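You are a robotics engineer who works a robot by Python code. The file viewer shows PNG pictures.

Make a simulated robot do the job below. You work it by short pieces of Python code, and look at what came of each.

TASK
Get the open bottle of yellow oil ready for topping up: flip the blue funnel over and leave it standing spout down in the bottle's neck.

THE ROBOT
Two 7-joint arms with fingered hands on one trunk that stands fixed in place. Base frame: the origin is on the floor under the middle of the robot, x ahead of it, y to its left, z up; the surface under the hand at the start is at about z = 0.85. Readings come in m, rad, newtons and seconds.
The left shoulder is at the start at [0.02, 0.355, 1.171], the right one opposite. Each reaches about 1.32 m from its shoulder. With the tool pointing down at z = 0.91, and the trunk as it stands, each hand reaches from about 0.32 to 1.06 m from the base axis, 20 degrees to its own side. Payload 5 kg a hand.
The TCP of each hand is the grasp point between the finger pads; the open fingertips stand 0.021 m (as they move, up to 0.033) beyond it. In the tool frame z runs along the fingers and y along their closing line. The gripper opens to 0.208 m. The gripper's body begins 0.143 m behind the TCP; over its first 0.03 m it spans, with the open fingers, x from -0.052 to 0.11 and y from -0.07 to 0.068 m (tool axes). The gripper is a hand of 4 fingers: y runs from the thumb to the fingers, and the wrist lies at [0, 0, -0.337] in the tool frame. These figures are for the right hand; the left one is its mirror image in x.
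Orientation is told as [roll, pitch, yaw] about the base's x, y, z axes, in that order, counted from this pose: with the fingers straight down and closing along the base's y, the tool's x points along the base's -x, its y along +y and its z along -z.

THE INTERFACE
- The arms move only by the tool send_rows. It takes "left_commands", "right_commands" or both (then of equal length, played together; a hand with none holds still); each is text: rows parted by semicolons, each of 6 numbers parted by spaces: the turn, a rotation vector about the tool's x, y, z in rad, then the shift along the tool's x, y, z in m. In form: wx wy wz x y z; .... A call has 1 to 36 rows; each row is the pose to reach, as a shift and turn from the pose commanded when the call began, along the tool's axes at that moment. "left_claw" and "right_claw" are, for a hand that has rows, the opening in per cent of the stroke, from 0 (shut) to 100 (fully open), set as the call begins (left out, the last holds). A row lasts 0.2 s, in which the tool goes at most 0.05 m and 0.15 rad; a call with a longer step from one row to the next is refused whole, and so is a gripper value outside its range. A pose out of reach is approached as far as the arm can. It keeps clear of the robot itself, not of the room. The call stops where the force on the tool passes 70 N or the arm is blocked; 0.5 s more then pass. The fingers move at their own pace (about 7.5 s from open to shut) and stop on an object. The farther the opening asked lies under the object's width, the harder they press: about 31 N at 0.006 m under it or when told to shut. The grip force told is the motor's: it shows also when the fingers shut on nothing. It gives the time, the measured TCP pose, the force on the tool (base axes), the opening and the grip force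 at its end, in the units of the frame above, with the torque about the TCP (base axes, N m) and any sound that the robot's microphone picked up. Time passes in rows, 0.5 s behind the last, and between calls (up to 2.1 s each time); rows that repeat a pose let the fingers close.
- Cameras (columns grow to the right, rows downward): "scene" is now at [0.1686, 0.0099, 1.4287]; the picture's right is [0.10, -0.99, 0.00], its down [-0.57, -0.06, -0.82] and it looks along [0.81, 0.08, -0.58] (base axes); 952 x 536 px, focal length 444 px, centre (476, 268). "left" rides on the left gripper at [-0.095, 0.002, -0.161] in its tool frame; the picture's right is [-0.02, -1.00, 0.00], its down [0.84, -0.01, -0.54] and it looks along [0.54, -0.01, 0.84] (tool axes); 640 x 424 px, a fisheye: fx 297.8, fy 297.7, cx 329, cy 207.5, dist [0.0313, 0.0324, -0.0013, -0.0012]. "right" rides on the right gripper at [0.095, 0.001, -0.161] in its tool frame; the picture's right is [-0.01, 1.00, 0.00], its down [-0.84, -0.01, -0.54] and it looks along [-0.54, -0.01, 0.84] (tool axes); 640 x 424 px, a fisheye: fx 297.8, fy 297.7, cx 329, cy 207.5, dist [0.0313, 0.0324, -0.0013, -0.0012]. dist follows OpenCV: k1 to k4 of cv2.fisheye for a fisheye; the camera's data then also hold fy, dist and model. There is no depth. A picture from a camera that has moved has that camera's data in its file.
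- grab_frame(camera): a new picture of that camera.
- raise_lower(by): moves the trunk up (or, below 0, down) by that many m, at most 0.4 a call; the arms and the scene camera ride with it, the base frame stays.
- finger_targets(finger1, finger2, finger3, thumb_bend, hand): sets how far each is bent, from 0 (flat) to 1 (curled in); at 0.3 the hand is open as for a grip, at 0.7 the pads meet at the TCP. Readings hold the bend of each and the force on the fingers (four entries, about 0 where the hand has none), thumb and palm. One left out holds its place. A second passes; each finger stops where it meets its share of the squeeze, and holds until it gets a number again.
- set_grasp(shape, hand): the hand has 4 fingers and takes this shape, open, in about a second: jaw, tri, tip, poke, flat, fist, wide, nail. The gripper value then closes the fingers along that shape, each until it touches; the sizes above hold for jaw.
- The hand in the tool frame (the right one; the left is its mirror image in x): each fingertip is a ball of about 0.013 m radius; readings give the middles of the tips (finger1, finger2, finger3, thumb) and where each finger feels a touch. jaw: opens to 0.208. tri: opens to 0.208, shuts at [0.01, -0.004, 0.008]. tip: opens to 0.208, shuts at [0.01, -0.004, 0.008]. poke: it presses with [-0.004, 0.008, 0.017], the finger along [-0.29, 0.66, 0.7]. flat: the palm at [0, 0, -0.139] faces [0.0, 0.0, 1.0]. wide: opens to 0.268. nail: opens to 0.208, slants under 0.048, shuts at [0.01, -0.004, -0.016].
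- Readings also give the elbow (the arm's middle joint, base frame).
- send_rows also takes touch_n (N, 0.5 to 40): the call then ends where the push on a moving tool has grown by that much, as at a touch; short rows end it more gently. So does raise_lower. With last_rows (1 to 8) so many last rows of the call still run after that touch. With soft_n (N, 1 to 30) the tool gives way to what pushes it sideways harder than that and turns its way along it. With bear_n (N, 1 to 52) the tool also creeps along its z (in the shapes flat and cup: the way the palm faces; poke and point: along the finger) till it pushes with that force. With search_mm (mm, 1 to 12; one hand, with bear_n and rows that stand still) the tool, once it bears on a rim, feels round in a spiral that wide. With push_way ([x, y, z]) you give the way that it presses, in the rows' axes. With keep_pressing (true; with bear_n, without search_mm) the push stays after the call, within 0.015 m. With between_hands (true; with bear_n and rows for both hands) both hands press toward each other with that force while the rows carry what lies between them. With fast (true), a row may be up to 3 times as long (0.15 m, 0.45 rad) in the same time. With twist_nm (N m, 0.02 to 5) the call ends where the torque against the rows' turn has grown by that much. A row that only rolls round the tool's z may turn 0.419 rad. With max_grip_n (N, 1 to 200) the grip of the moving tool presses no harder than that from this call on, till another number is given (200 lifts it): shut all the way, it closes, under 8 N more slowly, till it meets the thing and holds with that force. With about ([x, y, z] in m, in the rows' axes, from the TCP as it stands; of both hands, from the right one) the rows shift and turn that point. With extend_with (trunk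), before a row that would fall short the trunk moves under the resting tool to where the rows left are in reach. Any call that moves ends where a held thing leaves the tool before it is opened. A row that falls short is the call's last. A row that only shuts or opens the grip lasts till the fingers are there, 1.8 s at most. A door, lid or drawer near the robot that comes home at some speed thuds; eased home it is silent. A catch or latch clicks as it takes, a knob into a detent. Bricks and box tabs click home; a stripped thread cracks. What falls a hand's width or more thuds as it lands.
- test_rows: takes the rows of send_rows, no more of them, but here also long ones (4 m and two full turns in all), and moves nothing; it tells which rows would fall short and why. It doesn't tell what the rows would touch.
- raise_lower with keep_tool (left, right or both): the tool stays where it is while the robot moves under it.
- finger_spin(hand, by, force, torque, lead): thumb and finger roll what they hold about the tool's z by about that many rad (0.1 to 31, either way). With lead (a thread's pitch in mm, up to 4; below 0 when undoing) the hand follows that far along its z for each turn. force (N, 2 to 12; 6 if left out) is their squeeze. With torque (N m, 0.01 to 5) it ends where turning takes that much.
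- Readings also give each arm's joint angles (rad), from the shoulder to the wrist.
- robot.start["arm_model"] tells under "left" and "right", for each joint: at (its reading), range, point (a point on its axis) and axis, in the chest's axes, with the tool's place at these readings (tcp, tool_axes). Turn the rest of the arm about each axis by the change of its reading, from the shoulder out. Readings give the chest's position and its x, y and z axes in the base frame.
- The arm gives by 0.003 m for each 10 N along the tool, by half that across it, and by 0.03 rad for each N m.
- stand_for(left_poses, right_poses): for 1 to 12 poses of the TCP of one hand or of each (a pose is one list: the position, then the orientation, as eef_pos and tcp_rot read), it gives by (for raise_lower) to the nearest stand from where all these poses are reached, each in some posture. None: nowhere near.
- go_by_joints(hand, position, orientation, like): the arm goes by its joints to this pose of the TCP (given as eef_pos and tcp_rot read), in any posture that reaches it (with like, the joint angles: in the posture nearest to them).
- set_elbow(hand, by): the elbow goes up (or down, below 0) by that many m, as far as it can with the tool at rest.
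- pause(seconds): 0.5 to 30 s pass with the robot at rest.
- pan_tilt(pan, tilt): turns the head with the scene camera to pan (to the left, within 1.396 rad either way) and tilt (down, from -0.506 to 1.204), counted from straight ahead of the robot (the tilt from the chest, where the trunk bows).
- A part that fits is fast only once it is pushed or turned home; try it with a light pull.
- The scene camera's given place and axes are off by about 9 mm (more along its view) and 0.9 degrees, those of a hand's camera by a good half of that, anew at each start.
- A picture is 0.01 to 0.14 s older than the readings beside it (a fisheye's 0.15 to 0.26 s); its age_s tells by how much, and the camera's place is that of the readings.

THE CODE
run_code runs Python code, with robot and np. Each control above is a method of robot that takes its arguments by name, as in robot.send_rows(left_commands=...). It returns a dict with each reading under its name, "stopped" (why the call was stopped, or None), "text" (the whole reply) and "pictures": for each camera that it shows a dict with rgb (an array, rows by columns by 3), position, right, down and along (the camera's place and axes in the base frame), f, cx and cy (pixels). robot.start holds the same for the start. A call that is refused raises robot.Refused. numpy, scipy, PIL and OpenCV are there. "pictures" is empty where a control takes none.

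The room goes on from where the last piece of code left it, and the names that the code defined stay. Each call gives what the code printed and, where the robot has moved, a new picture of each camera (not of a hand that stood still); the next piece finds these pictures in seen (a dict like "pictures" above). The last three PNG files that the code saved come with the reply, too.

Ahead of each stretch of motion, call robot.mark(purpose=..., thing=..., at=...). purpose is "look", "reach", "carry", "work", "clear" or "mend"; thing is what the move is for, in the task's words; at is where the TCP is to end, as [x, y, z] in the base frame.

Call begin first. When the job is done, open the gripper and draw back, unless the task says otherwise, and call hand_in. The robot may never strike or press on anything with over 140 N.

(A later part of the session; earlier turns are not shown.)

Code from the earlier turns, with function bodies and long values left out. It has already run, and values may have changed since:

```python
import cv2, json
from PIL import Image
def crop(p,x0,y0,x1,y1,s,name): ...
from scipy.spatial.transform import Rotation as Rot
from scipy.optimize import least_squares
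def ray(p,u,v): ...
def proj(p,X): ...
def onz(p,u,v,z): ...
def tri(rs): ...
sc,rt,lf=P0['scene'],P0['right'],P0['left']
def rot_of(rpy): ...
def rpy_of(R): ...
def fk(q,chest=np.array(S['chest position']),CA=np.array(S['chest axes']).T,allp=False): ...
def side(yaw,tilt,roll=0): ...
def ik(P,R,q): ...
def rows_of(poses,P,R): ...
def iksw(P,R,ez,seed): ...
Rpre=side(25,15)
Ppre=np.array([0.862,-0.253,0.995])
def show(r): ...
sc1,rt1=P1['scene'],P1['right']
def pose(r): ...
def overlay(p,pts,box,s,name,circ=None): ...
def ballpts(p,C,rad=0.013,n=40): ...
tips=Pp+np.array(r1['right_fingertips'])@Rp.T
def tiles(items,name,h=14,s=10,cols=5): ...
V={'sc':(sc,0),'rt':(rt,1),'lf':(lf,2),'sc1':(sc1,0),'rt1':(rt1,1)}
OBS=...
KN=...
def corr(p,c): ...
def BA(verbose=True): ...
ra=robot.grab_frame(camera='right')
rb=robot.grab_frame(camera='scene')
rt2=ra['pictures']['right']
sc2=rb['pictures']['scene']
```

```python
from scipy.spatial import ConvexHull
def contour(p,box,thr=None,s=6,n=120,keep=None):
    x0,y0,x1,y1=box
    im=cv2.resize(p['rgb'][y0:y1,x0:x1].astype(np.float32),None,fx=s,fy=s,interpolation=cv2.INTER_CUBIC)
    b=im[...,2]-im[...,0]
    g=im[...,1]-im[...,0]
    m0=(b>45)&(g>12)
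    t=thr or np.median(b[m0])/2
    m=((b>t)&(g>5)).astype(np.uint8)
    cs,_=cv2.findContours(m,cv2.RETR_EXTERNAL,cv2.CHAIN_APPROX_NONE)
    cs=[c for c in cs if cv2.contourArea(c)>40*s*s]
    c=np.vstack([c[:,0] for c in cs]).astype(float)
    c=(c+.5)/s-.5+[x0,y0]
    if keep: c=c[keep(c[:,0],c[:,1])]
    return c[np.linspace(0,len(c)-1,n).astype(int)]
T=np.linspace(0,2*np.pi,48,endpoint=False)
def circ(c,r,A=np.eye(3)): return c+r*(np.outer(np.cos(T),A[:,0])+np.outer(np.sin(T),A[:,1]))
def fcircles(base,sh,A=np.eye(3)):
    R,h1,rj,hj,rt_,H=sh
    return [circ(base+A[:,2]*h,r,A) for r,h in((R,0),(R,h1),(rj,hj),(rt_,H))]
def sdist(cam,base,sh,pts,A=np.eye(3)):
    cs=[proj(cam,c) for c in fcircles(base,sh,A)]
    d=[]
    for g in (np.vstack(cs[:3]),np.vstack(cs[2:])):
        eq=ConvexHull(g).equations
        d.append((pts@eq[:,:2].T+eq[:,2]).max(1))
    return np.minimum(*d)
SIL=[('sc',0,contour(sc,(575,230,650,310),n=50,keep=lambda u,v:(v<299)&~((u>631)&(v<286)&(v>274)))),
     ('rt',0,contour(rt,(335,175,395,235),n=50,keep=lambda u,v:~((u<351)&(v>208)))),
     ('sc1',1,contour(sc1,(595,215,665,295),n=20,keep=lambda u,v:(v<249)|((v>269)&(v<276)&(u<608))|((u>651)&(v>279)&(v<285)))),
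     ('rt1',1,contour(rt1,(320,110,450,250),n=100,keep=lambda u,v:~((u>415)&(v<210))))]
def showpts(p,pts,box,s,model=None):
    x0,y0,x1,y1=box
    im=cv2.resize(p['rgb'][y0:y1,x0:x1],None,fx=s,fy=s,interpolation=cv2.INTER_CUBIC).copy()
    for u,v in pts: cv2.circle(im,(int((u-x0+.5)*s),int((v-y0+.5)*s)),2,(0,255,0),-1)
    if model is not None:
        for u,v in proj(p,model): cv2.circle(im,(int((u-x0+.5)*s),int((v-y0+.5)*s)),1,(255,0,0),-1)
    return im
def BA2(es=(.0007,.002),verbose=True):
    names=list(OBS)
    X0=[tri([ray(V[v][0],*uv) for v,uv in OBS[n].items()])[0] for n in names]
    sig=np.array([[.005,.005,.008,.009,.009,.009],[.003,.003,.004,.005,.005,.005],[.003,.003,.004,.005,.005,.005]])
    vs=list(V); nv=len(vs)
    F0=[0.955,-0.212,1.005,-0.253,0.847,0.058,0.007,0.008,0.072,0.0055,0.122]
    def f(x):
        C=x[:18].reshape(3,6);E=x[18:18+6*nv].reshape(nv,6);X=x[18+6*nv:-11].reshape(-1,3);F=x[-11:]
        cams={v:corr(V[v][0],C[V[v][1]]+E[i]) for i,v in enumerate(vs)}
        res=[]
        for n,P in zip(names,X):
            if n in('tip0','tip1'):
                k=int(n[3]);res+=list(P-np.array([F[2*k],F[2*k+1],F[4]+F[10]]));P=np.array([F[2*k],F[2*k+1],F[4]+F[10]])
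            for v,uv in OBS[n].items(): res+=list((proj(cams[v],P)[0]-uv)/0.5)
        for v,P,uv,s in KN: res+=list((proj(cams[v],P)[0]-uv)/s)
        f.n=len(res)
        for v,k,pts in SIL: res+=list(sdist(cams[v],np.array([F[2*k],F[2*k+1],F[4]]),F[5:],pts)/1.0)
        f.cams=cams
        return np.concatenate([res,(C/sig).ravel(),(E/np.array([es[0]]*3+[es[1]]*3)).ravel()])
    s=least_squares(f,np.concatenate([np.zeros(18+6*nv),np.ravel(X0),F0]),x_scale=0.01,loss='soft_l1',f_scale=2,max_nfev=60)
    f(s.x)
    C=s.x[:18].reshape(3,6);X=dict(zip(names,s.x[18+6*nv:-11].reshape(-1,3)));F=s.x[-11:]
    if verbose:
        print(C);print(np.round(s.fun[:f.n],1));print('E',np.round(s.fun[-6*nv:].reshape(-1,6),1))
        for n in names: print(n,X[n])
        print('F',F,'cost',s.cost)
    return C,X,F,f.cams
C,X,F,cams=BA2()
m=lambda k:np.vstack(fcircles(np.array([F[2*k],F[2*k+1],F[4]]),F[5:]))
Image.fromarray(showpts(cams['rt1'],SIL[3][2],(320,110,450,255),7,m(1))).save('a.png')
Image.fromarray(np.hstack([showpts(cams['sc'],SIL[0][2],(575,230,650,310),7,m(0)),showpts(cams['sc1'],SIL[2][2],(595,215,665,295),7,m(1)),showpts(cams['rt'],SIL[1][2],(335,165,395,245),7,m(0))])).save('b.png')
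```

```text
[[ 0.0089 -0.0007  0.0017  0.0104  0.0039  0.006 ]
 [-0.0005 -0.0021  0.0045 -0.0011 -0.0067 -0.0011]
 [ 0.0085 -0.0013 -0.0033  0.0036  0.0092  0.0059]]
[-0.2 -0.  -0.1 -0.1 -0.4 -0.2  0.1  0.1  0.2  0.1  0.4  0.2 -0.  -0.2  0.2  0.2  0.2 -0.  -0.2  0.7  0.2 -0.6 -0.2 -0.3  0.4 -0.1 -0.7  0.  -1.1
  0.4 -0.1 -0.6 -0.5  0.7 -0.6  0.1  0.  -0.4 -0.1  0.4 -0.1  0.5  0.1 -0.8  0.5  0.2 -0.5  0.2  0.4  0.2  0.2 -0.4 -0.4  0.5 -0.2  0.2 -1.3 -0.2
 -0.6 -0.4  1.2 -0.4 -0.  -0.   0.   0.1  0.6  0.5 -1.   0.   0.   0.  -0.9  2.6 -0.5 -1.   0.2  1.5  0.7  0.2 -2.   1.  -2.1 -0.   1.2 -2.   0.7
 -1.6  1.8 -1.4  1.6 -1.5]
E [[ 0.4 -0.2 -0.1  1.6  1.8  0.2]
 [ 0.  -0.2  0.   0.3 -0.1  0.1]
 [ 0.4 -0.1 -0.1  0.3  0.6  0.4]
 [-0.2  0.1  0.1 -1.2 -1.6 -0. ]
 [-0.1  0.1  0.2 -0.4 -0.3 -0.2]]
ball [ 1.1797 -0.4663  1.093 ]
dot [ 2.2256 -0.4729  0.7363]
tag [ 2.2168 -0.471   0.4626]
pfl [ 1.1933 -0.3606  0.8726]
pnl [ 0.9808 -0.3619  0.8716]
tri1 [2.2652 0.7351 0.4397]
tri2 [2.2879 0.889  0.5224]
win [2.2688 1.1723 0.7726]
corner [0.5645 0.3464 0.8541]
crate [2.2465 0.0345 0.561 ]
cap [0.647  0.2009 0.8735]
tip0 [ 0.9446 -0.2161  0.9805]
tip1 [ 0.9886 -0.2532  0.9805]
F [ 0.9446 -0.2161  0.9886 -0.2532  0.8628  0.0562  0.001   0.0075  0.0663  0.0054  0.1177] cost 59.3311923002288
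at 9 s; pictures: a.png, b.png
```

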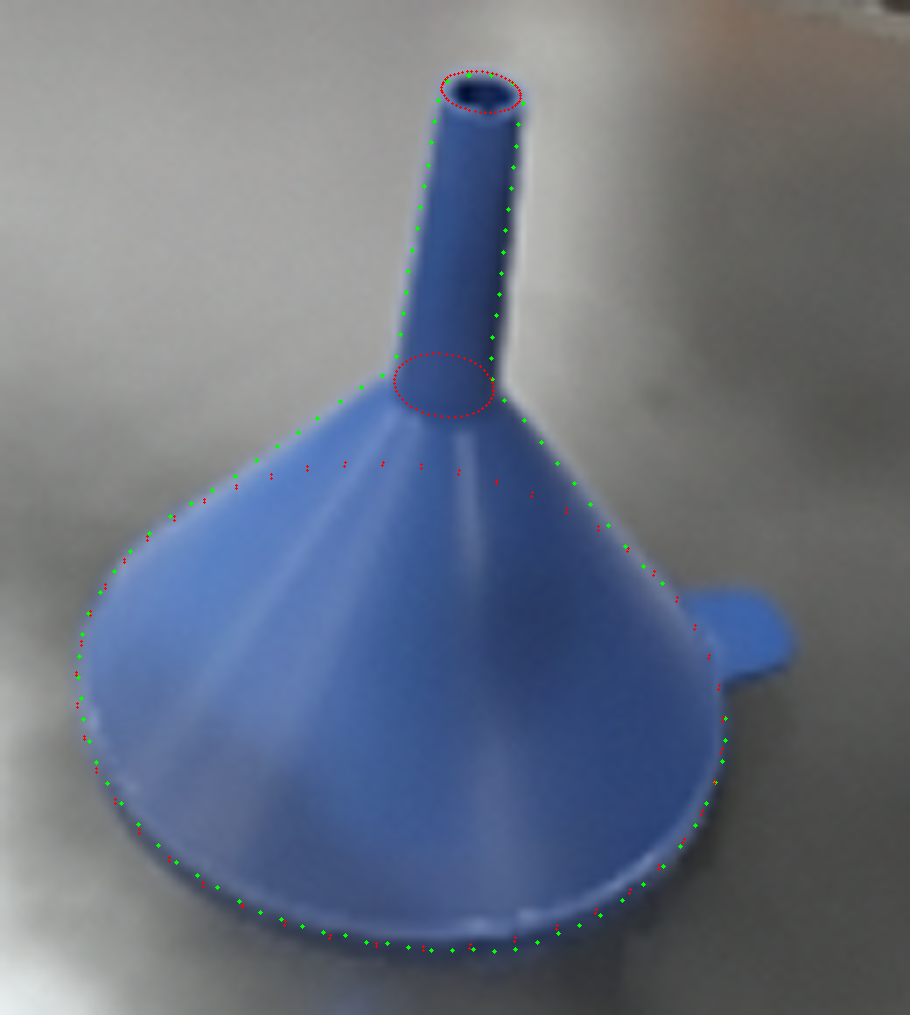

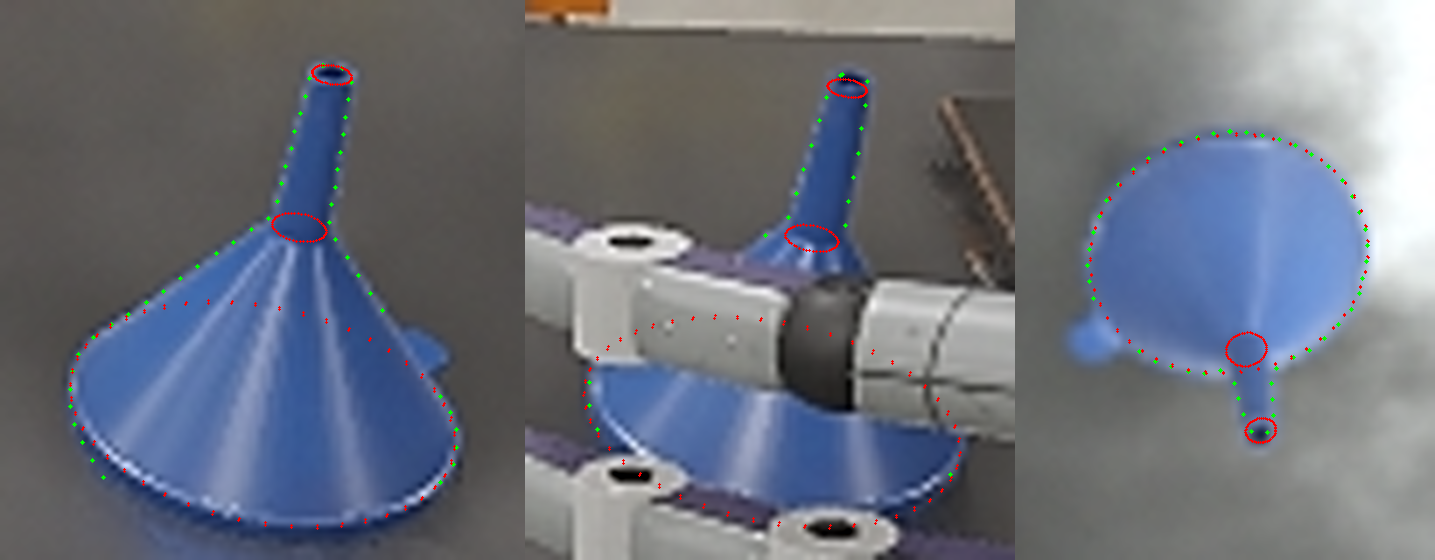

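```python
def BA3(es=(.0007,.002),isig=(0.01,3,0.01),usesil=True,verbose=True,zprior=None):
    names=[n for n in OBS if n not in('tip0','tip1')]
    X0=[tri([ray(V[v][0],*uv) for v,uv in OBS[n].items()])[0] for n in names]
    sig=np.array([[.005,.005,.008,.009,.009,.009],[.003,.003,.004,.005,.005,.005],[.003,.003,.004,.005,.005,.005]])
    vs=list(V); nv=len(vs)
    ES=np.array([[es[0]]*3+[es[1]]*3 if V[v][1] else [.0005]*3+[.0002]*3 for v in vs])
    F0=[0.955,-0.212,1.005,-0.253,0.847,0.058,0.007,0.008,0.072,0.0055,0.122]
    def f(x):
        C=x[:18].reshape(3,6);I=x[18:22];E=x[22:22+6*nv].reshape(nv,6);X=x[22+6*nv:-11].reshape(-1,3);F=x[-11:]
        cams={v:corr(V[v][0],C[V[v][1]]+E[i]) for i,v in enumerate(vs)}
        for v,c in cams.items():
            if V[v][1]==1: c['f']*=1+I[0];c['fy']*=1+I[0];c['cx']+=I[1]*300;c['cy']+=I[2]*300
            if V[v][1]==0: c['f']*=1+I[3]
        res=[];lab=[]
        for n,P in list(zip(names,X))+[('tip%d'%k,np.array([F[2*k],F[2*k+1],F[4]+F[10]])) for k in(0,1)]:
            for v,uv in OBS[n].items(): res+=list((proj(cams[v],P)[0]-uv)/0.5);lab.append(n+':'+v)
        for v,P,uv,s in KN: res+=list((proj(cams[v],P)[0]-uv)/s);lab.append('kn:'+v)
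        f.n=len(res);f.lab=lab
        for v,k,pts in SIL: res+=list(sdist(cams[v],np.array([F[2*k],F[2*k+1],F[4]]),F[5:],pts)/(1.5 if usesil else 100))
        if zprior: res.append((F[4]-zprior[0])/zprior[1])
        res.append((F[6]-0.005)/0.002)
        f.cams=cams
        return np.concatenate([res,I/np.array([isig[0],isig[1]/300,isig[1]/300,isig[2]]),(C/sig).ravel(),(E/ES).ravel()])
    s=least_squares(f,np.concatenate([np.zeros(22+6*nv),np.ravel(X0),F0]),x_scale=0.01,max_nfev=30)
    f(s.x)
    C=s.x[:18].reshape(3,6);X=dict(zip(names,s.x[22+6*nv:-11].reshape(-1,3)));F=s.x[-11:]
    sd=np.sqrt(np.diag(np.linalg.pinv(s.jac.T@s.jac)))
    if verbose:
        print(C,'I',s.x[18:22]);print([(l,np.round(e,1).tolist()) for l,e in zip(f.lab,s.fun[:f.n].reshape(-1,2)) if np.abs(e).max()>1.2])
        print('Emax',np.abs(s.fun[-6*nv:]).reshape(-1,6).max(1))
        print({n:X[n] for n in X if X[n][0]<1.5})
        print('F',F,'\nsd',sd[-11:],'cost',s.cost)
    return C,X,F,f.cams
_=BA3(isig=(1e-5,1e-3,1e-5));print()
C,X,F,cams=BA3();print()
_=BA3(usesil=False)
```

```text
[[ 0.0056  0.0012  0.0029  0.0133  0.0074  0.0063]
 [ 0.0003 -0.0023  0.0055 -0.001  -0.0071 -0.0017]
 [ 0.0061 -0.0012 -0.0028  0.0032  0.0088  0.0061]] I [ 0.  0. -0. -0.]
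[('pnl:rt1', [-1.5, 0.2]), ('pnl:rt', [-2.0, 1.3]), ('tip0:rt', [1.4, -1.4]), ('tip1:sc1', [-2.3, 4.4]), ('tip1:rt1', [-0.1, -1.9]), ('kn:rt1', [-0.3, 1.3]), ('kn:rt1', [-1.4, 0.1]), ('kn:sc1', [0.1, -1.2]), ('kn:sc1', [1.4, -0.9]), ('kn:sc1', [1.2, -0.9])]
Emax [2.0001 0.6556 0.7061 1.8874 1.1748]
{'ball': array([ 1.179 , -0.4643,  1.0917]), 'pfl': array([ 1.1946, -0.3591,  0.8706]), 'pnl': array([ 0.9836, -0.3613,  0.868 ]), 'corner': array([0.5638, 0.3488, 0.8528]), 'cap': array([0.6464, 0.2033, 0.8721])}
F [ 0.9419 -0.2133  0.9866 -0.2534  0.8637  0.0552  0.0029  0.0075  0.066   0.0052  0.1179] 
sd [0.0018 0.0008 0.0016 0.0006 0.0019 0.0005 0.0014 0.0006 0.0017 0.0004 0.0012] cost 75.21185357248407

[[ 0.0058  0.0003  0.0029  0.0119  0.008   0.0053]
 [-0.     -0.0023  0.0045  0.     -0.0024 -0.0016]
 [ 0.0064 -0.0016 -0.0028  0.0038  0.0094  0.0066]] I [ 0.0046  0.0043 -0.001   0.002 ]
[('pnl:rt1', [-1.5, 0.2]), ('pnl:rt', [-2.1, 1.2]), ('tip0:rt', [1.4, -1.4]), ('tip1:sc1', [-2.3, 4.3]), ('tip1:rt1', [-0.1, -1.8]), ('kn:rt1', [-0.3, 1.2]), ('kn:rt1', [-1.4, 0.0]), ('kn:sc1', [1.3, -0.9])]
Emax [2.0178 0.7976 0.7511 1.9019 0.989 ]
{'ball': array([ 1.1773, -0.4632,  1.0916]), 'pfl': array([ 1.1931, -0.3585,  0.871 ]), 'pnl': array([ 0.983 , -0.3609,  0.8686]), 'corner': array([0.5646, 0.348 , 0.8519]), 'cap': array([0.6471, 0.2024, 0.8715])}
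F [ 0.9416 -0.2134  0.9863 -0.2533  0.8639  0.0551  0.0029  0.0075  0.0659  0.0052  0.1177] 
sd [0.0018 0.0008 0.0016 0.0006 0.002  0.0005 0.0014 0.0006 0.0016 0.0004 0.0012] cost 74.12585632885268

[[ 0.0053  0.0011  0.0021  0.0122  0.0076  0.0051]
 [-0.0007 -0.0024  0.0055  0.0011 -0.0023 -0.0016]
 [ 0.0054 -0.0018 -0.0035  0.0046  0.0076  0.0058]] I [ 0.0028  0.0042 -0.0028 -0.0009]
[('pnl:rt', [-1.4, 0.8]), ('tip0:sc', [1.7, -2.3]), ('tip0:rt', [2.0, -1.2]), ('tip1:sc1', [-1.8, 4.7]), ('tip1:rt1', [1.1, -1.2])]
Emax [1.278  0.6435 0.6103 1.3003 0.8262]
{'ball': array([ 1.1795, -0.464 ,  1.0913]), 'pfl': array([ 1.1955, -0.3589,  0.8696]), 'pnl': array([ 0.9841, -0.361 ,  0.8672]), 'corner': array([0.5653, 0.352 , 0.8476]), 'cap': array([0.6484, 0.2052, 0.8675])}
F [ 0.942  -0.2136  0.9839 -0.254   0.8653  0.0542  0.005   0.0074  0.0656  0.0052  0.1175] 
sd [0.0021 0.001  0.0023 0.0007 0.0336 0.0164 0.002  0.0385 0.0987 0.0271 0.0335] cost 45.51290971212041
at 9 s; pictures: none, as the robot has not moved
```

```python
def T2(*a): return tri([ray(cams[v],u,w) for v,u,w in a])
s6=lambda x,y:('sc',640+x/6-.5,130+y/6-.5)
r4=lambda x,y:('rt',180+x/4-.5,190+y/4-.5)
print('upper block top near-left',T2(s6(358,542),r4(512,238)))
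print('upper block top far-left',T2(s6(315,468),r4(516,304)))
print('upper block bottom near-left',T2(s6(335,655),r4(510,197)))
print('lower block top near-left',T2(s6(290,765),r4(517,158)))
print('axle left',T2(s6(455,405),r4(468,310)))
print('rack top',T2(s6(505,230),r4(448,395)))
print('column top near-left',T2(s6(555,627),r4(407,212)))
```

```text
upper block top near-left (array([ 0.9956, -0.3693,  1.0038]), [np.float64(7.317847475162439e-05), np.float64(7.317847475164626e-05)])
upper block top far-left (array([ 1.0514, -0.3711,  1.004 ]), [np.float64(0.0011857717228215977), np.float64(0.001185771722821655)])
upper block bottom near-left (array([ 0.9973, -0.3739,  0.9597]), [np.float64(0.000448364207391012), np.float64(0.00044836420739114915)])
lower block top near-left (array([ 1.0005, -0.3723,  0.9126]), [np.float64(0.00039527905703246453), np.float64(0.00039527905703277966)])
axle left (array([ 1.0188, -0.3959,  1.0442]), [np.float64(0.0005847781903216428), np.float64(0.0005847781903215496)])
rack top (array([ 1.0404, -0.4045,  1.0961]), [np.float64(0.0003873476610581442), np.float64(0.0003873476610582575)])
column top near-left (array([ 0.997 , -0.441 ,  0.9749]), [np.float64(0.0011094798259079874), np.float64(0.001109479825907961)])
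at 9 s; pictures: none, as the robot has not moved
```

```python
from scipy.spatial.transform import Slerp
CMD=[Ppre.copy(),Rpre.copy()]
def ease(s): return s*s*(3-2*s)
def line(P,R,n,P0_=None,R0_=None,ez=True):
    a,b=(CMD if P0_ is None else (P0_,R0_))
    sl=Slerp([0,1],Rot.from_matrix([b,R]))
    return [(a+(P-a)*u,sl(u).as_matrix()) for u in [(ease(s) if ez else s) for s in np.linspace(0,1,n+1)[1:]]]
def play(poses,**kw):
    r=robot.send_rows(right_commands=rows_of(poses,*CMD),**kw)
    if r['stopped']: CMD[:]=pose(r)
    else: CMD[:]=[poses[-1][0].copy(),poses[-1][1].copy()]
    show(r)
    p,R=pose(r);print('err',p-poses[-1][0],Rot.from_matrix(R@poses[-1][1].T).as_rotvec())
    return r
Pa=np.array([0.917,-0.275,0.970]);Ra=side(15,12)
ps=line(Pa,Ra,12)
print(robot.test_rows(right_commands=rows_of(ps,*CMD))['text'])
robot.mark(purpose='reach',thing='blue funnel',at=Pa.tolist())
r3=play(ps,right_claw=50)
```

```text
every row is in reach
right fingertips at the last pose, as now bent (base frame): [[0.961, -0.384, 0.997], [0.95, -0.386, 0.94], [0.89, -0.162, 0.94], [0.9, -0.158, 0.997]]
stopped: None
clock: 12.1
right_eef_pos: [0.9171, -0.2747, 0.9702]
right_tcp_rot: [0.001, 1.363, -2.876]
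right_wrist_force: [0.3, -0.3, 0.7]
right_ft_torque: [0.0, 0.05, -0.02]
right_width: 0.1031
right_grasp_force: 0.1
right_shape: tip
right_bend: [0.5, 0.5, 0.5, 0.5]
right_finger forces: [0.1, 0.1, 0.0, 0.0, 0.1, 0.0]
right_fingertips: [[0.0289, 0.064, 0.0078], [-0.0299, 0.0636, 0.0088], [-0.0285, -0.0643, 0.0084], [0.0292, -0.0641, 0.0082]]
right_joint angles: [1.932, 0.803, -2.318, 2.0, -0.176, -0.831, -2.602]
right_elbow: [0.3775, -0.704, 1.2795]
right joints allow a turn about the tool's z of: [6.283, -0.524]
trunk travel left (down, up): [-0.549, 0.072]
chest position: [-0.0008, 0.001, 1.1713]
chest axes: [[1.0, 0.0, -0.0017], [0.0, 1.0, 0.0], [0.0017, 0.0, 1.0]]
head pan, tilt: [0.101, 0.614]
err [0.0001 0.0003 0.0002] [ 0.0002 -0.0016  0.0028]
at 12 s; pictures: scene, right
```

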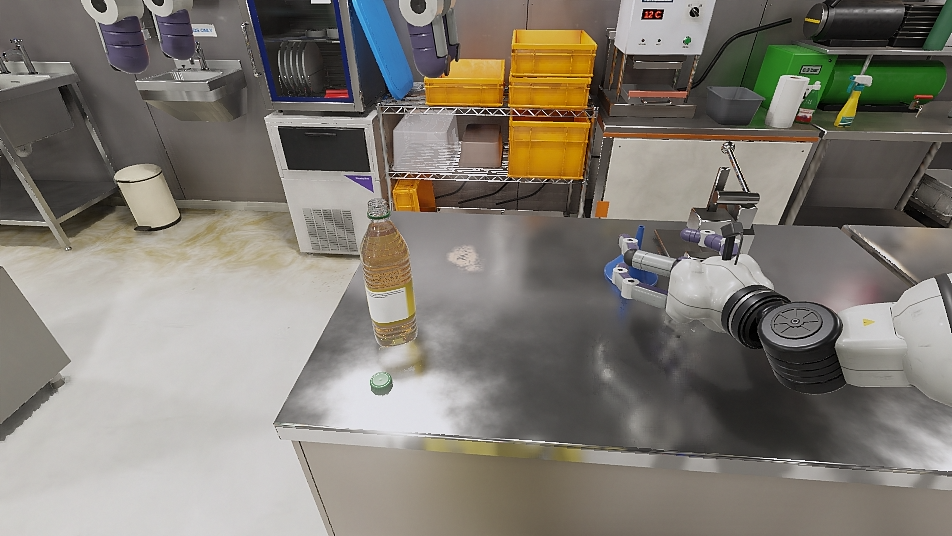

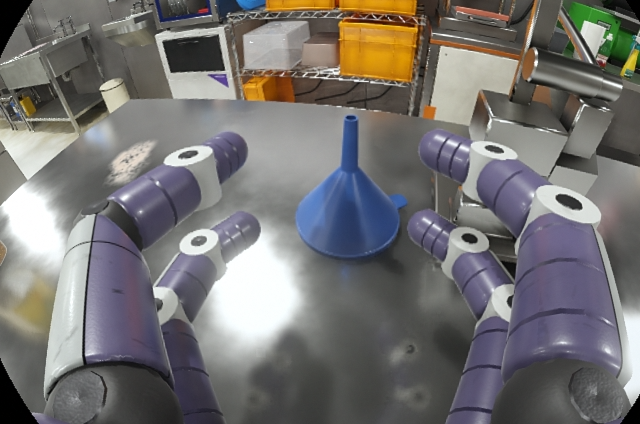

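```python
sc3,rt3=seen['scene'],seen['right']
crop(rt3,285,105,420,265,6,'a.png')
a=np.hstack([sc1['rgb'][210:300,590:670],sc3['rgb'][210:300,590:670]])
Image.fromarray(cv2.resize(a,None,fx=10,fy=10,interpolation=cv2.INTER_CUBIC)).save('b.png')
c3=corr(rt3,C[1])
it=[(rt3,*proj(c3,X[n])[0]) for n in ('dot','tag','tri1','tri2','win','crate','pfl','pnl')]
print([i[1:] for i in it])
tiles(it,'c.png',cols=4)
```

```text
[(np.float64(444.7895182164497), np.float64(57.261382929859025)), (np.float64(434.8794173925552), np.float64(109.88174871064729)), (np.float64(228.1980129676425), np.float64(90.85706592103035)), (np.float64(207.35906344903316), np.float64(77.27035430464653)), (np.float64(162.72500428502374), np.float64(43.47986675657026)), (np.float64(338.99137567849766), np.float64(77.5949698500215)), (np.float64(432.70369880470076), np.float64(136.18773773035704)), (np.float64(434.0641065612879), np.float64(245.98263758587953))]
at 12 s; pictures: a.png, b.png, c.png
```

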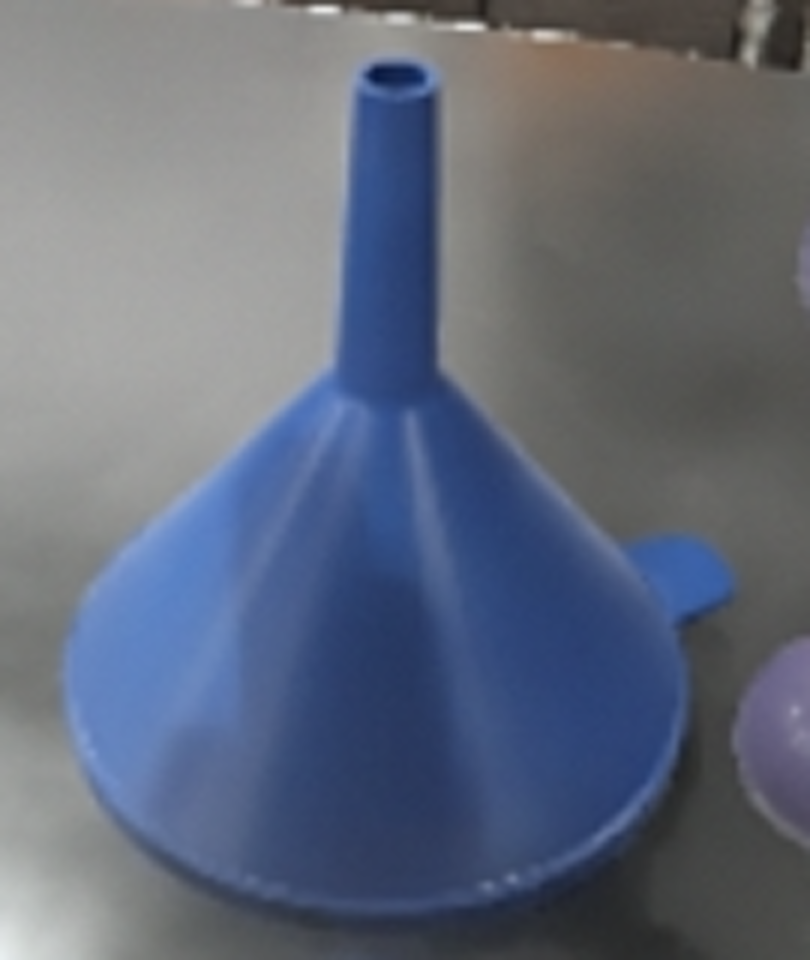

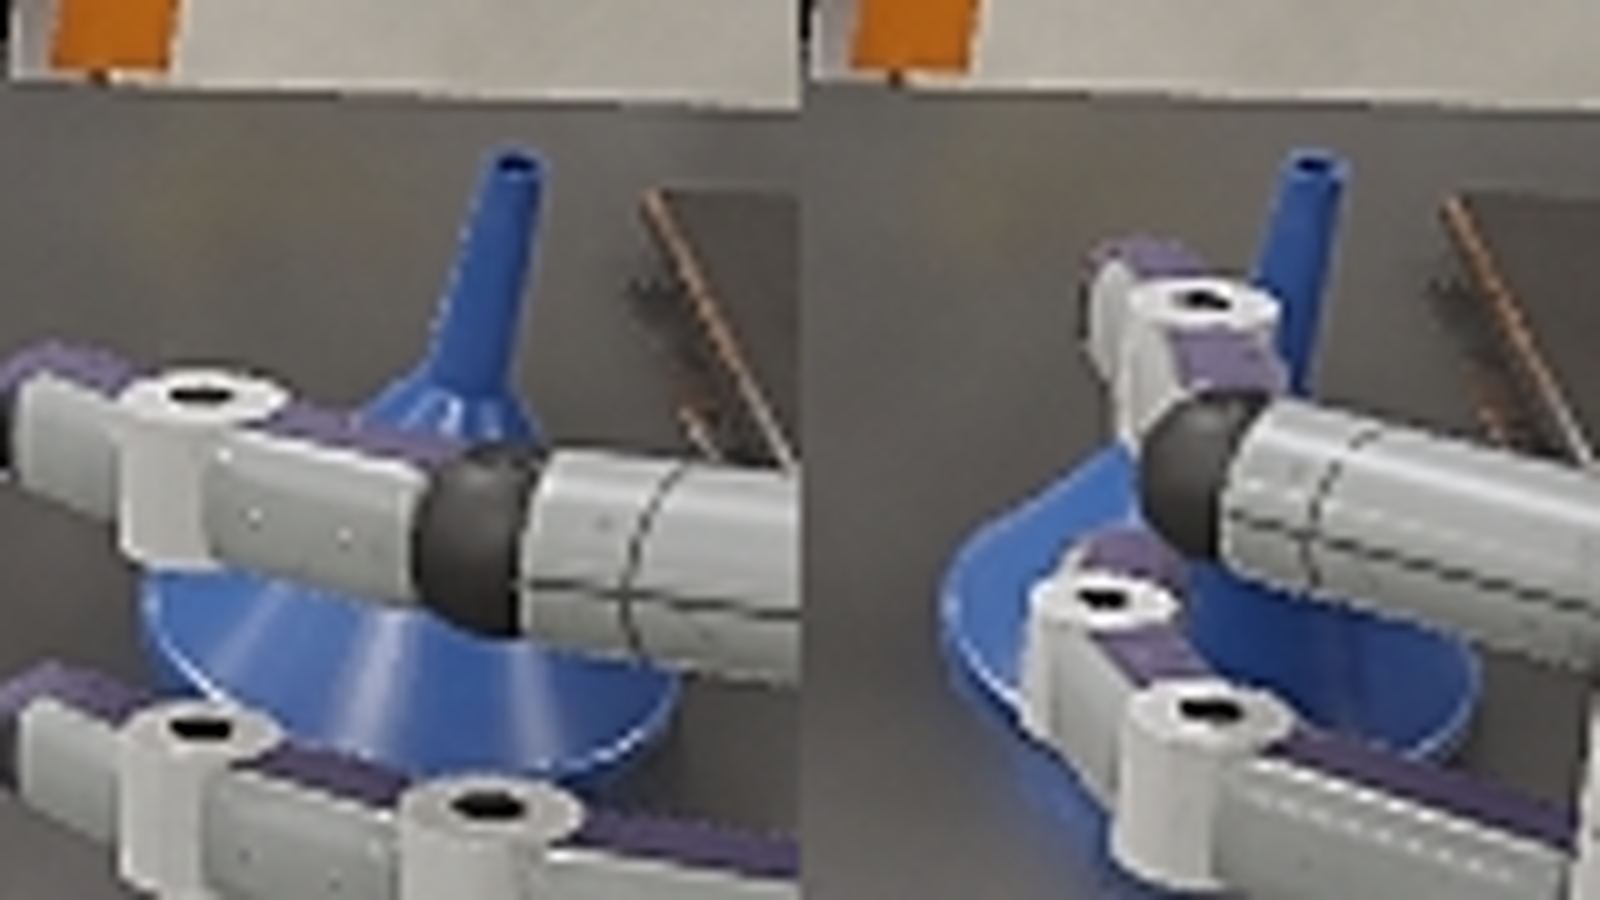

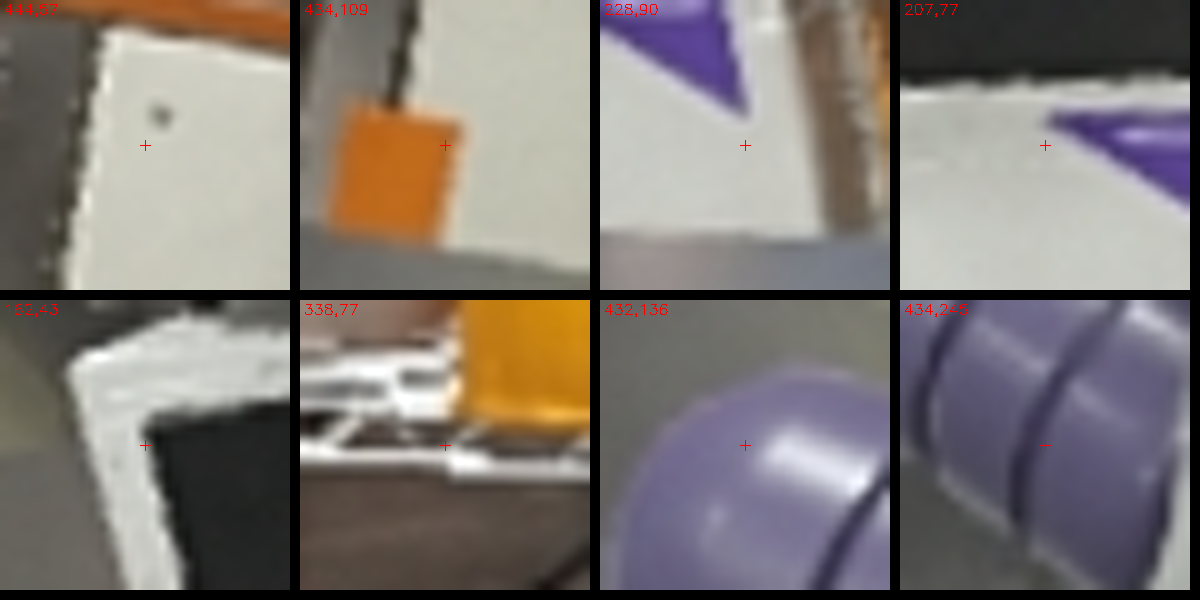

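```python
V['rt3']=(rt3,1);V['sc3']=(sc3,0)
for n,uv in {'dot':(445.6,54.1),'tag':(436.0,106.6),'tri1':(228.4,87.6),'tri2':(206.6,74.3),'win':(161.7,41.2),'crate':(339.4,74.7),'tip1':(285+396/6-.5,105+76/6-.5)}.items(): OBS[n]['rt3']=uv
OBS['tip1']['sc3']=(640.9,226.0)
SIL.append(('rt3',1,contour(rt3,(285,105,420,265),n=100,keep=lambda u,v:~((u>385)&(v<212))&(v<238))))
Pp3,Rp3=pose(r3)
TP3=np.array([[.029,.064,.0083],[-.029,.064,.0083],[-.029,-.064,.0083],[.029,-.064,.0083]])
tips3=Pp3+TP3@Rp3.T
bp=np.vstack([ballpts(c3,t) for t in tips3])
Image.fromarray(np.hstack([overlay(c3,bp,(190,120,280,260),7,None),overlay(c3,bp,(395,120,485,260),7,None)])).save('a.png')
LOOSE={'rt1':(.004,.01)}
def BA4(es=(.0007,.002),verbose=True,silw=1.5):
    names=[n for n in OBS if n not in('tip0','tip1')]
    X0=[tri([ray(V[v][0],*uv) for v,uv in OBS[n].items()])[0] for n in names]
    sig=np.array([[.005,.005,.008,.009,.009,.009],[.003,.003,.004,.005,.005,.005],[.003,.003,.004,.005,.005,.005]])
    vs=list(V); nv=len(vs)
    ES=np.array([np.repeat(LOOSE.get(v,es if V[v][1] else (.0005,.0003)),3) for v in vs])
    F0=[0.955,-0.212,1.005,-0.253,0.847,0.058,0.007,0.008,0.072,0.0055,0.122]
    def f(x):
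        C=x[:18].reshape(3,6);E=x[18:18+6*nv].reshape(nv,6);X=x[18+6*nv:-11].reshape(-1,3);F=x[-11:]
        cams={v:corr(V[v][0],C[V[v][1]]+E[i]) for i,v in enumerate(vs)}
        own={v:corr(V[v][0],C[1]) for v in vs if V[v][1]==1}
        res=[];lab=[]
        for n,P in list(zip(names,X))+[('tip%d'%k,np.array([F[2*k],F[2*k+1],F[4]+F[10]])) for k in(0,1)]:
            for v,uv in OBS[n].items(): res+=list((proj(cams[v],P)[0]-uv)/0.5);lab.append(n+':'+v)
        for v,P,uv,s in KN: res+=list((proj(own.get(v,cams[v]),P)[0]-uv)/s);lab.append('kn:'+v)
        f.n=len(res);f.lab=lab
        for v,k,pts in SIL: res+=list(sdist(cams[v],np.array([F[2*k],F[2*k+1],F[4]]),F[5:],pts)/silw)
        res.append((F[6]-0.005)/0.002)
        f.cams=cams
        return np.concatenate([res,(C/sig).ravel(),(E/ES).ravel()])
    s=least_squares(f,np.concatenate([np.zeros(18+6*nv),np.ravel(X0),F0]),x_scale=0.01,max_nfev=30)
    f(s.x)
    C=s.x[:18].reshape(3,6);X=dict(zip(names,s.x[18+6*nv:-11].reshape(-1,3)));F=s.x[-11:]
    sd=np.sqrt(np.diag(np.linalg.pinv(s.jac.T@s.jac)))
    if verbose:
        print(C);print([(l,np.round(e,1).tolist()) for l,e in zip(f.lab,s.fun[:f.n].reshape(-1,2)) if np.abs(e).max()>1.2])
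        print('E',dict(zip(vs,s.x[18:18+6*nv].reshape(-1,6))))
        print({n:X[n] for n in X if X[n][0]<1.5})
        print('F',F,'\nsd',sd[-11:],'cost',s.cost)
    return C,X,F,f.cams
C,X,F,cams=BA4()
Image.fromarray(showpts(cams['rt3'],SIL[4][2],(285,105,420,265),6,m(1))).save('b.png')
```

```text
[[ 0.0098  0.0039  0.0005  0.0164  0.0033  0.0026]
 [-0.0046 -0.0014  0.0067 -0.0046 -0.0011 -0.0016]
 [ 0.0057 -0.0031 -0.0052  0.0077  0.0078  0.0064]]
[('pfl:rt1', [-1.6, 0.4]), ('pfl:rt', [-1.5, 1.0]), ('pnl:sc', [1.3, -1.4]), ('pnl:rt1', [-2.9, 1.4]), ('pnl:rt', [-3.9, 4.0]), ('tip1:sc1', [-1.0, 2.1]), ('tip1:rt1', [-0.1, -1.3]), ('tip1:sc3', [-1.5, 2.4]), ('kn:rt1', [1.6, -0.7]), ('kn:rt1', [1.3, -0.2])]
E {'sc': array([ 0.0011, -0.001 , -0.0005,  0.0004,  0.0004, -0.0001]), 'rt': array([-0.0007,  0.0006, -0.0003, -0.0019, -0.0039, -0.0026]), 'lf': array([ 0.0003, -0.0002, -0.0002,  0.0012,  0.0013,  0.001 ]), 'sc1': array([-0.0006,  0.0004,  0.0003, -0.0002, -0.0003,  0.    ]), 'rt1': array([ 0.0202, -0.006 ,  0.0066,  0.0031, -0.0141, -0.0045]), 'rt3': array([-0.002 ,  0.0005,  0.0001, -0.0006,  0.0004,  0.0024]), 'sc3': array([-0.0004,  0.0006,  0.0002, -0.0002, -0.0001,  0.0001])}
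{'ball': array([ 1.1953, -0.4717,  1.0893]), 'pfl': array([ 1.214 , -0.3658,  0.8649]), 'pnl': array([ 1.0038, -0.3705,  0.8588]), 'corner': array([0.5694, 0.3533, 0.8411]), 'cap': array([0.6533, 0.2047, 0.8624])}
F [ 0.9547 -0.2176  1.0064 -0.2608  0.8558  0.0564  0.0034  0.0079  0.0679  0.0054  0.1202] 
sd [0.0019 0.0009 0.0019 0.0008 0.0019 0.0005 0.0013 0.0004 0.0013 0.0003 0.0011] cost 119.5930436725032
at 12 s; pictures: a.png, b.png
```

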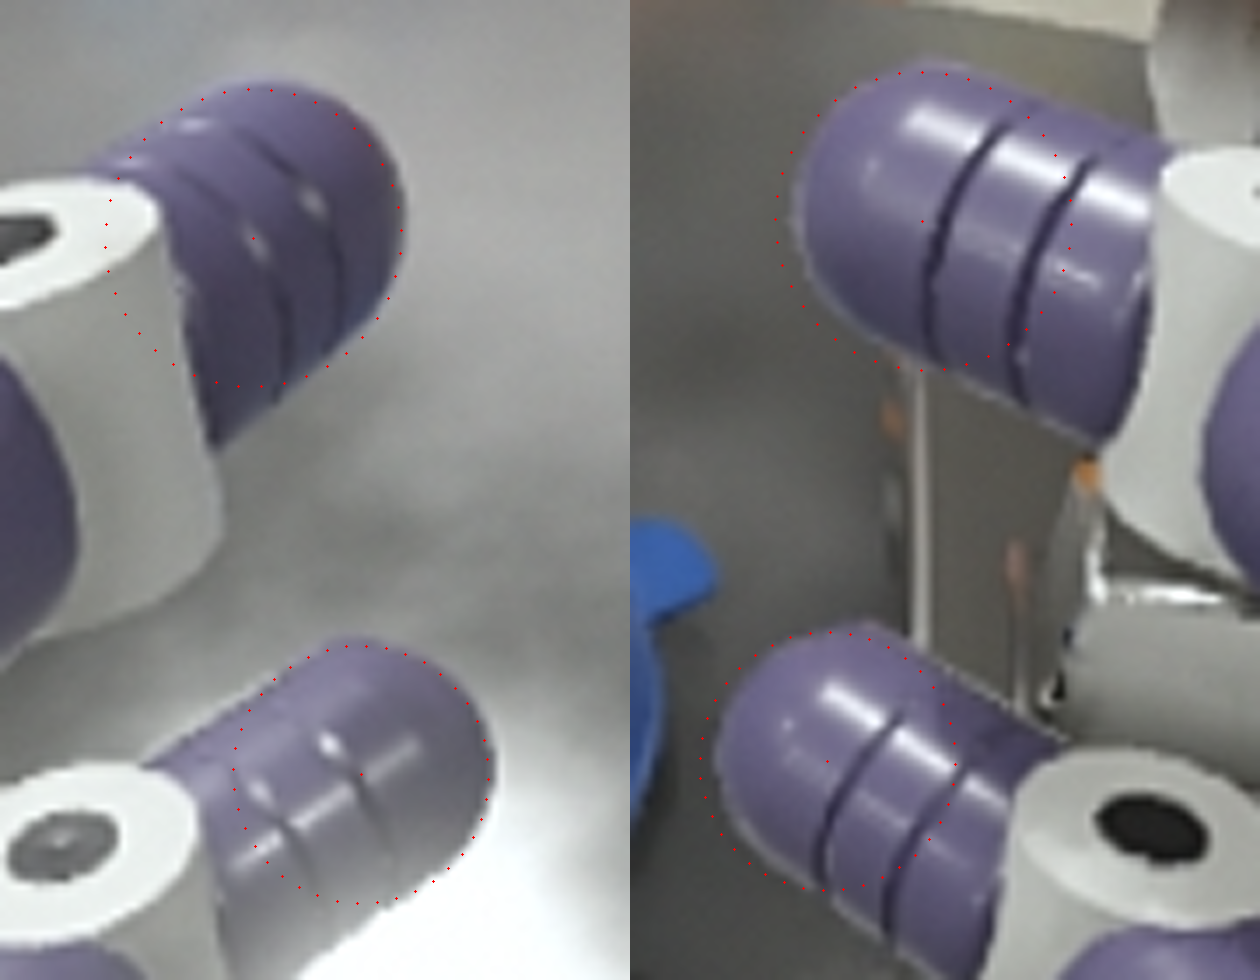

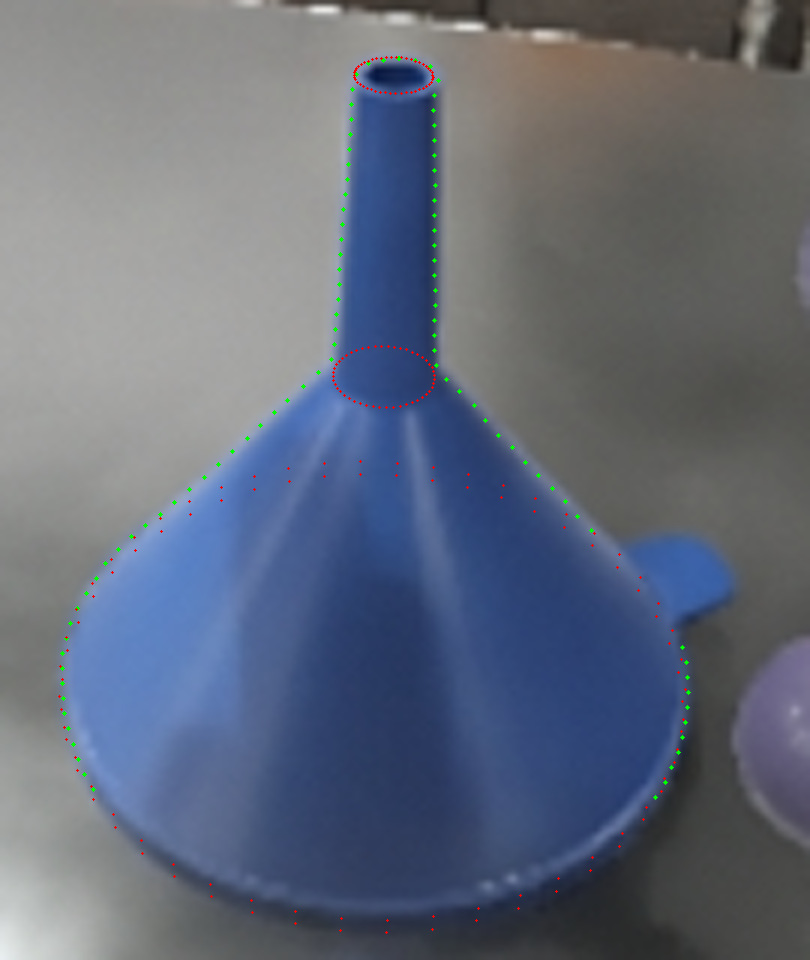

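```python
SILall=list(SIL)
SIL=[s for s in SILall if s[0]!='rt1']
SIL[-1]=('rt3',1,contour(rt3,(285,105,420,265),n=100,keep=lambda u,v:~((u>385)&(v<212))&(u<404)))
tip1_rt1=OBS['tip1'].pop('rt1')
KN+=[('rt3',tips3[3],(190+258/7-.5,120+231/7-.5),0.7),('rt3',tips3[2],(190+367/7-.5,120+770/7-.5),0.7),
     ('rt3',tips3[0],(395+(940-630)/7-.5,120+211/7-.5),0.7),('rt3',tips3[1],(395+(843-630)/7-.5,120+755/7-.5),0.7)]
C,X,F,cams=BA4()
print(onz(cams['rt1'],*tip1_rt1,F[4]+F[10]))
Image.fromarray(showpts(cams['rt3'],SIL[-1][2],(285,105,420,265),6,m(1))).save('b.png')
```

```text
[[ 0.0038  0.0045 -0.0006  0.0172  0.0069  0.0046]
 [-0.0009 -0.0024  0.0063 -0.0038 -0.0043 -0.0016]
 [ 0.0042 -0.0022 -0.0042  0.0056  0.0055  0.0046]]
[('kn:rt1', [-1.3, 0.7]), ('kn:rt1', [-1.7, -0.0]), ('kn:sc1', [1.3, -0.3])]
E {'sc': array([-0.0001, -0.    , -0.    ,  0.    , -0.    , -0.    ]), 'rt': array([-0.    , -0.0001, -0.0001,  0.0005,  0.0001, -0.0006]), 'lf': array([ 0.0002, -0.0001, -0.0001,  0.0009,  0.0009,  0.0007]), 'sc1': array([ 0.0001, -0.0001,  0.    ,  0.    ,  0.    , -0.    ]), 'rt1': array([-0.0019, -0.0001,  0.0004,  0.004 , -0.004 , -0.002 ]), 'rt3': array([-0.0001, -0.0002,  0.    , -0.0011, -0.    ,  0.0002]), 'sc3': array([ 0.    ,  0.0001,  0.    , -0.    ,  0.    ,  0.    ])}
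{'ball': array([ 1.1834, -0.4635,  1.0923]), 'pfl': array([ 1.2002, -0.3576,  0.8689]), 'pnl': array([ 0.9868, -0.3597,  0.8659]), 'corner': array([0.5664, 0.3565, 0.8439]), 'cap': array([0.65  , 0.2087, 0.8643])}
F [ 0.9533 -0.2136  1.0157 -0.2638  0.8524  0.0578  0.0022  0.0083  0.0678  0.0055  0.1213] 
sd [0.002  0.0009 0.0018 0.0007 0.0021 0.0005 0.0014 0.0006 0.0016 0.0004 0.0012] cost 31.326233550993884
[ 0.9986 -0.2481  0.9737]
at 12 s; pictures: b.png
```

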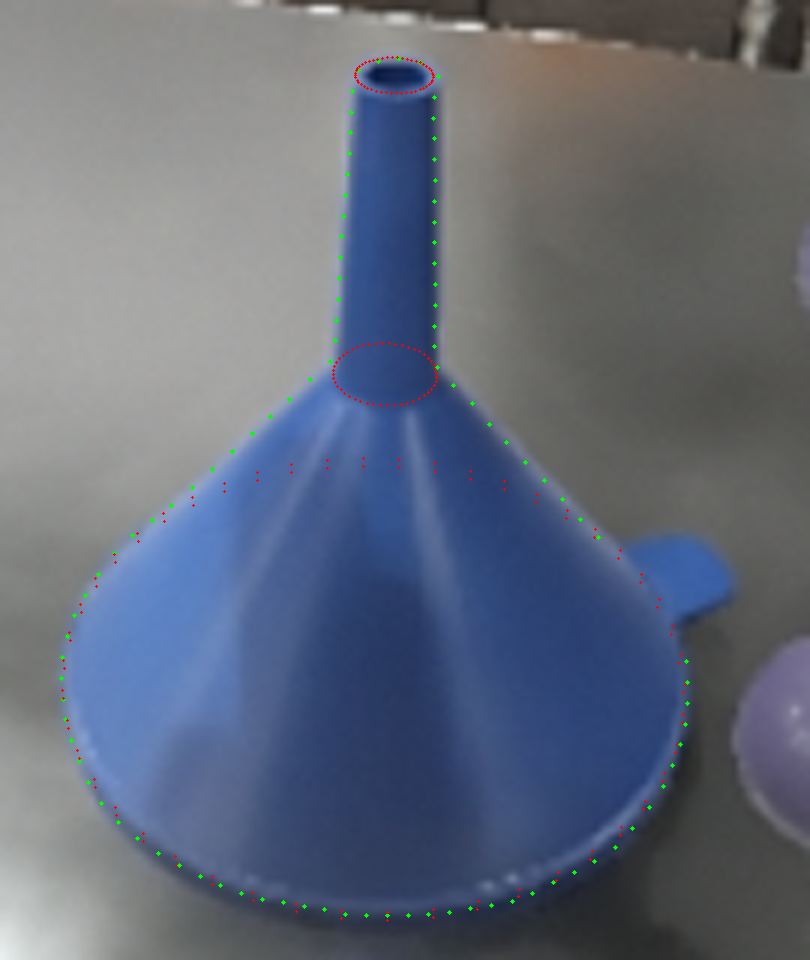

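```python
def ontool(cam,u,v,P,R,x):
    o,d=ray(cam,u,v);o=R.T@(o-P);d=R.T@d
    return o+d*(x-o[0])/d[0]
for uv in [(494,149),(517,154),(568,202),(600,211)]: print(ontool(cams['rt3'],*uv,Pp3,Rp3,0.0435))
b5=lambda x,y:(330+x/5-.5,185+y/5-.5)
# bottle axis from the scene picture and the side of the hand picture
def vplane(cam,uvs):
    o=cam['position'];a=[np.arctan2(*ray(cam,*uv)[1][[1,0]]) for uv in uvs];return o[:2],a
print(vplane(cams['sc'],[b5(186,150),b5(304,140),b5(149,320),b5(396,320),b5(205,670),b5(429,640)]))
print(vplane(cams['rt1'],[(0/2.4,447/2.4),(40/2.4,492/2.4),(90/2.4,318/2.4),(148/2.4,405/2.4)]))
o1,a1=vplane(cams['sc'],[b5(186,150),b5(304,140)]);o2,a2=vplane(cams['rt1'],[(0/2.4,447/2.4),(40/2.4,492/2.4),(90/2.4,318/2.4),(148/2.4,405/2.4)])
a1=np.mean(a1);a2=np.mean(a2)
t=np.linalg.solve(np.array([[np.cos(a1),-np.cos(a2)],[np.sin(a1),-np.sin(a2)]]),o2-o1)
B=o1+t[0]*np.array([np.cos(a1),np.sin(a1)]);print('bottle',B)
def near_axis(cam,uv,B):
    o,d=ray(cam,*uv);s=((B-o[:2])@d[:2])/(d[:2]@d[:2]);p=o+s*d
    return round(p[2],4),round(np.linalg.norm(p[:2]-B),4)
for xy in [(238,88),(190,92),(288,85),(186,150),(304,140),(203,185),(302,175),(183,230),(340,220),(163,275),(380,275),(149,320),(396,320)]: print(xy,near_axis(cams['sc'],b5(*xy),B))
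crop(sc3,355,190,405,245,18,'a.png')
crop(rt1,0,80,100,240,6,'b.png')
```

```text
[ 0.0435  0.0807 -0.0245]
[ 0.0435  0.0917 -0.0296]
[ 0.0435  0.0887 -0.0748]
[ 0.0435  0.101  -0.0813]
(array([0.1659, 0.0059]), [np.float64(0.3605770193322232), np.float64(0.30399235608200503), np.float64(0.39138996646996266), np.float64(0.2682184446248933), np.float64(0.393870650350612), np.float64(0.26761162878140526)])
(array([ 0.7489, -0.3048]), [np.float64(1.593215039978533), np.float64(1.5927165466878932), np.float64(1.4179166806887191), np.float64(1.417906031267021)])
bottle [0.7832 0.2189]
(238, 88) (np.float64(1.1194), np.float64(0.0002))
(190, 92) (np.float64(1.1199), np.float64(0.0146))
(288, 85) (np.float64(1.1188), np.float64(0.0156))
(186, 150) (np.float64(1.1002), np.float64(0.0185))
(304, 140) (np.float64(1.0993), np.float64(0.0185))
(203, 185) (np.float64(1.0871), np.float64(0.0149))
(302, 175) (np.float64(1.0868), np.float64(0.0165))
(183, 230) (np.float64(1.072), np.float64(0.0233))
(340, 220) (np.float64(1.0692), np.float64(0.0269))
(163, 275) (np.float64(1.0568), np.float64(0.0318))
(380, 275) (np.float64(1.0474), np.float64(0.038))
(149, 320) (np.float64(1.041), np.float64(0.0386))
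(396, 320) (np.float64(1.0295), np.float64(0.0418))
at 12 s; pictures: a.png, b.png
```

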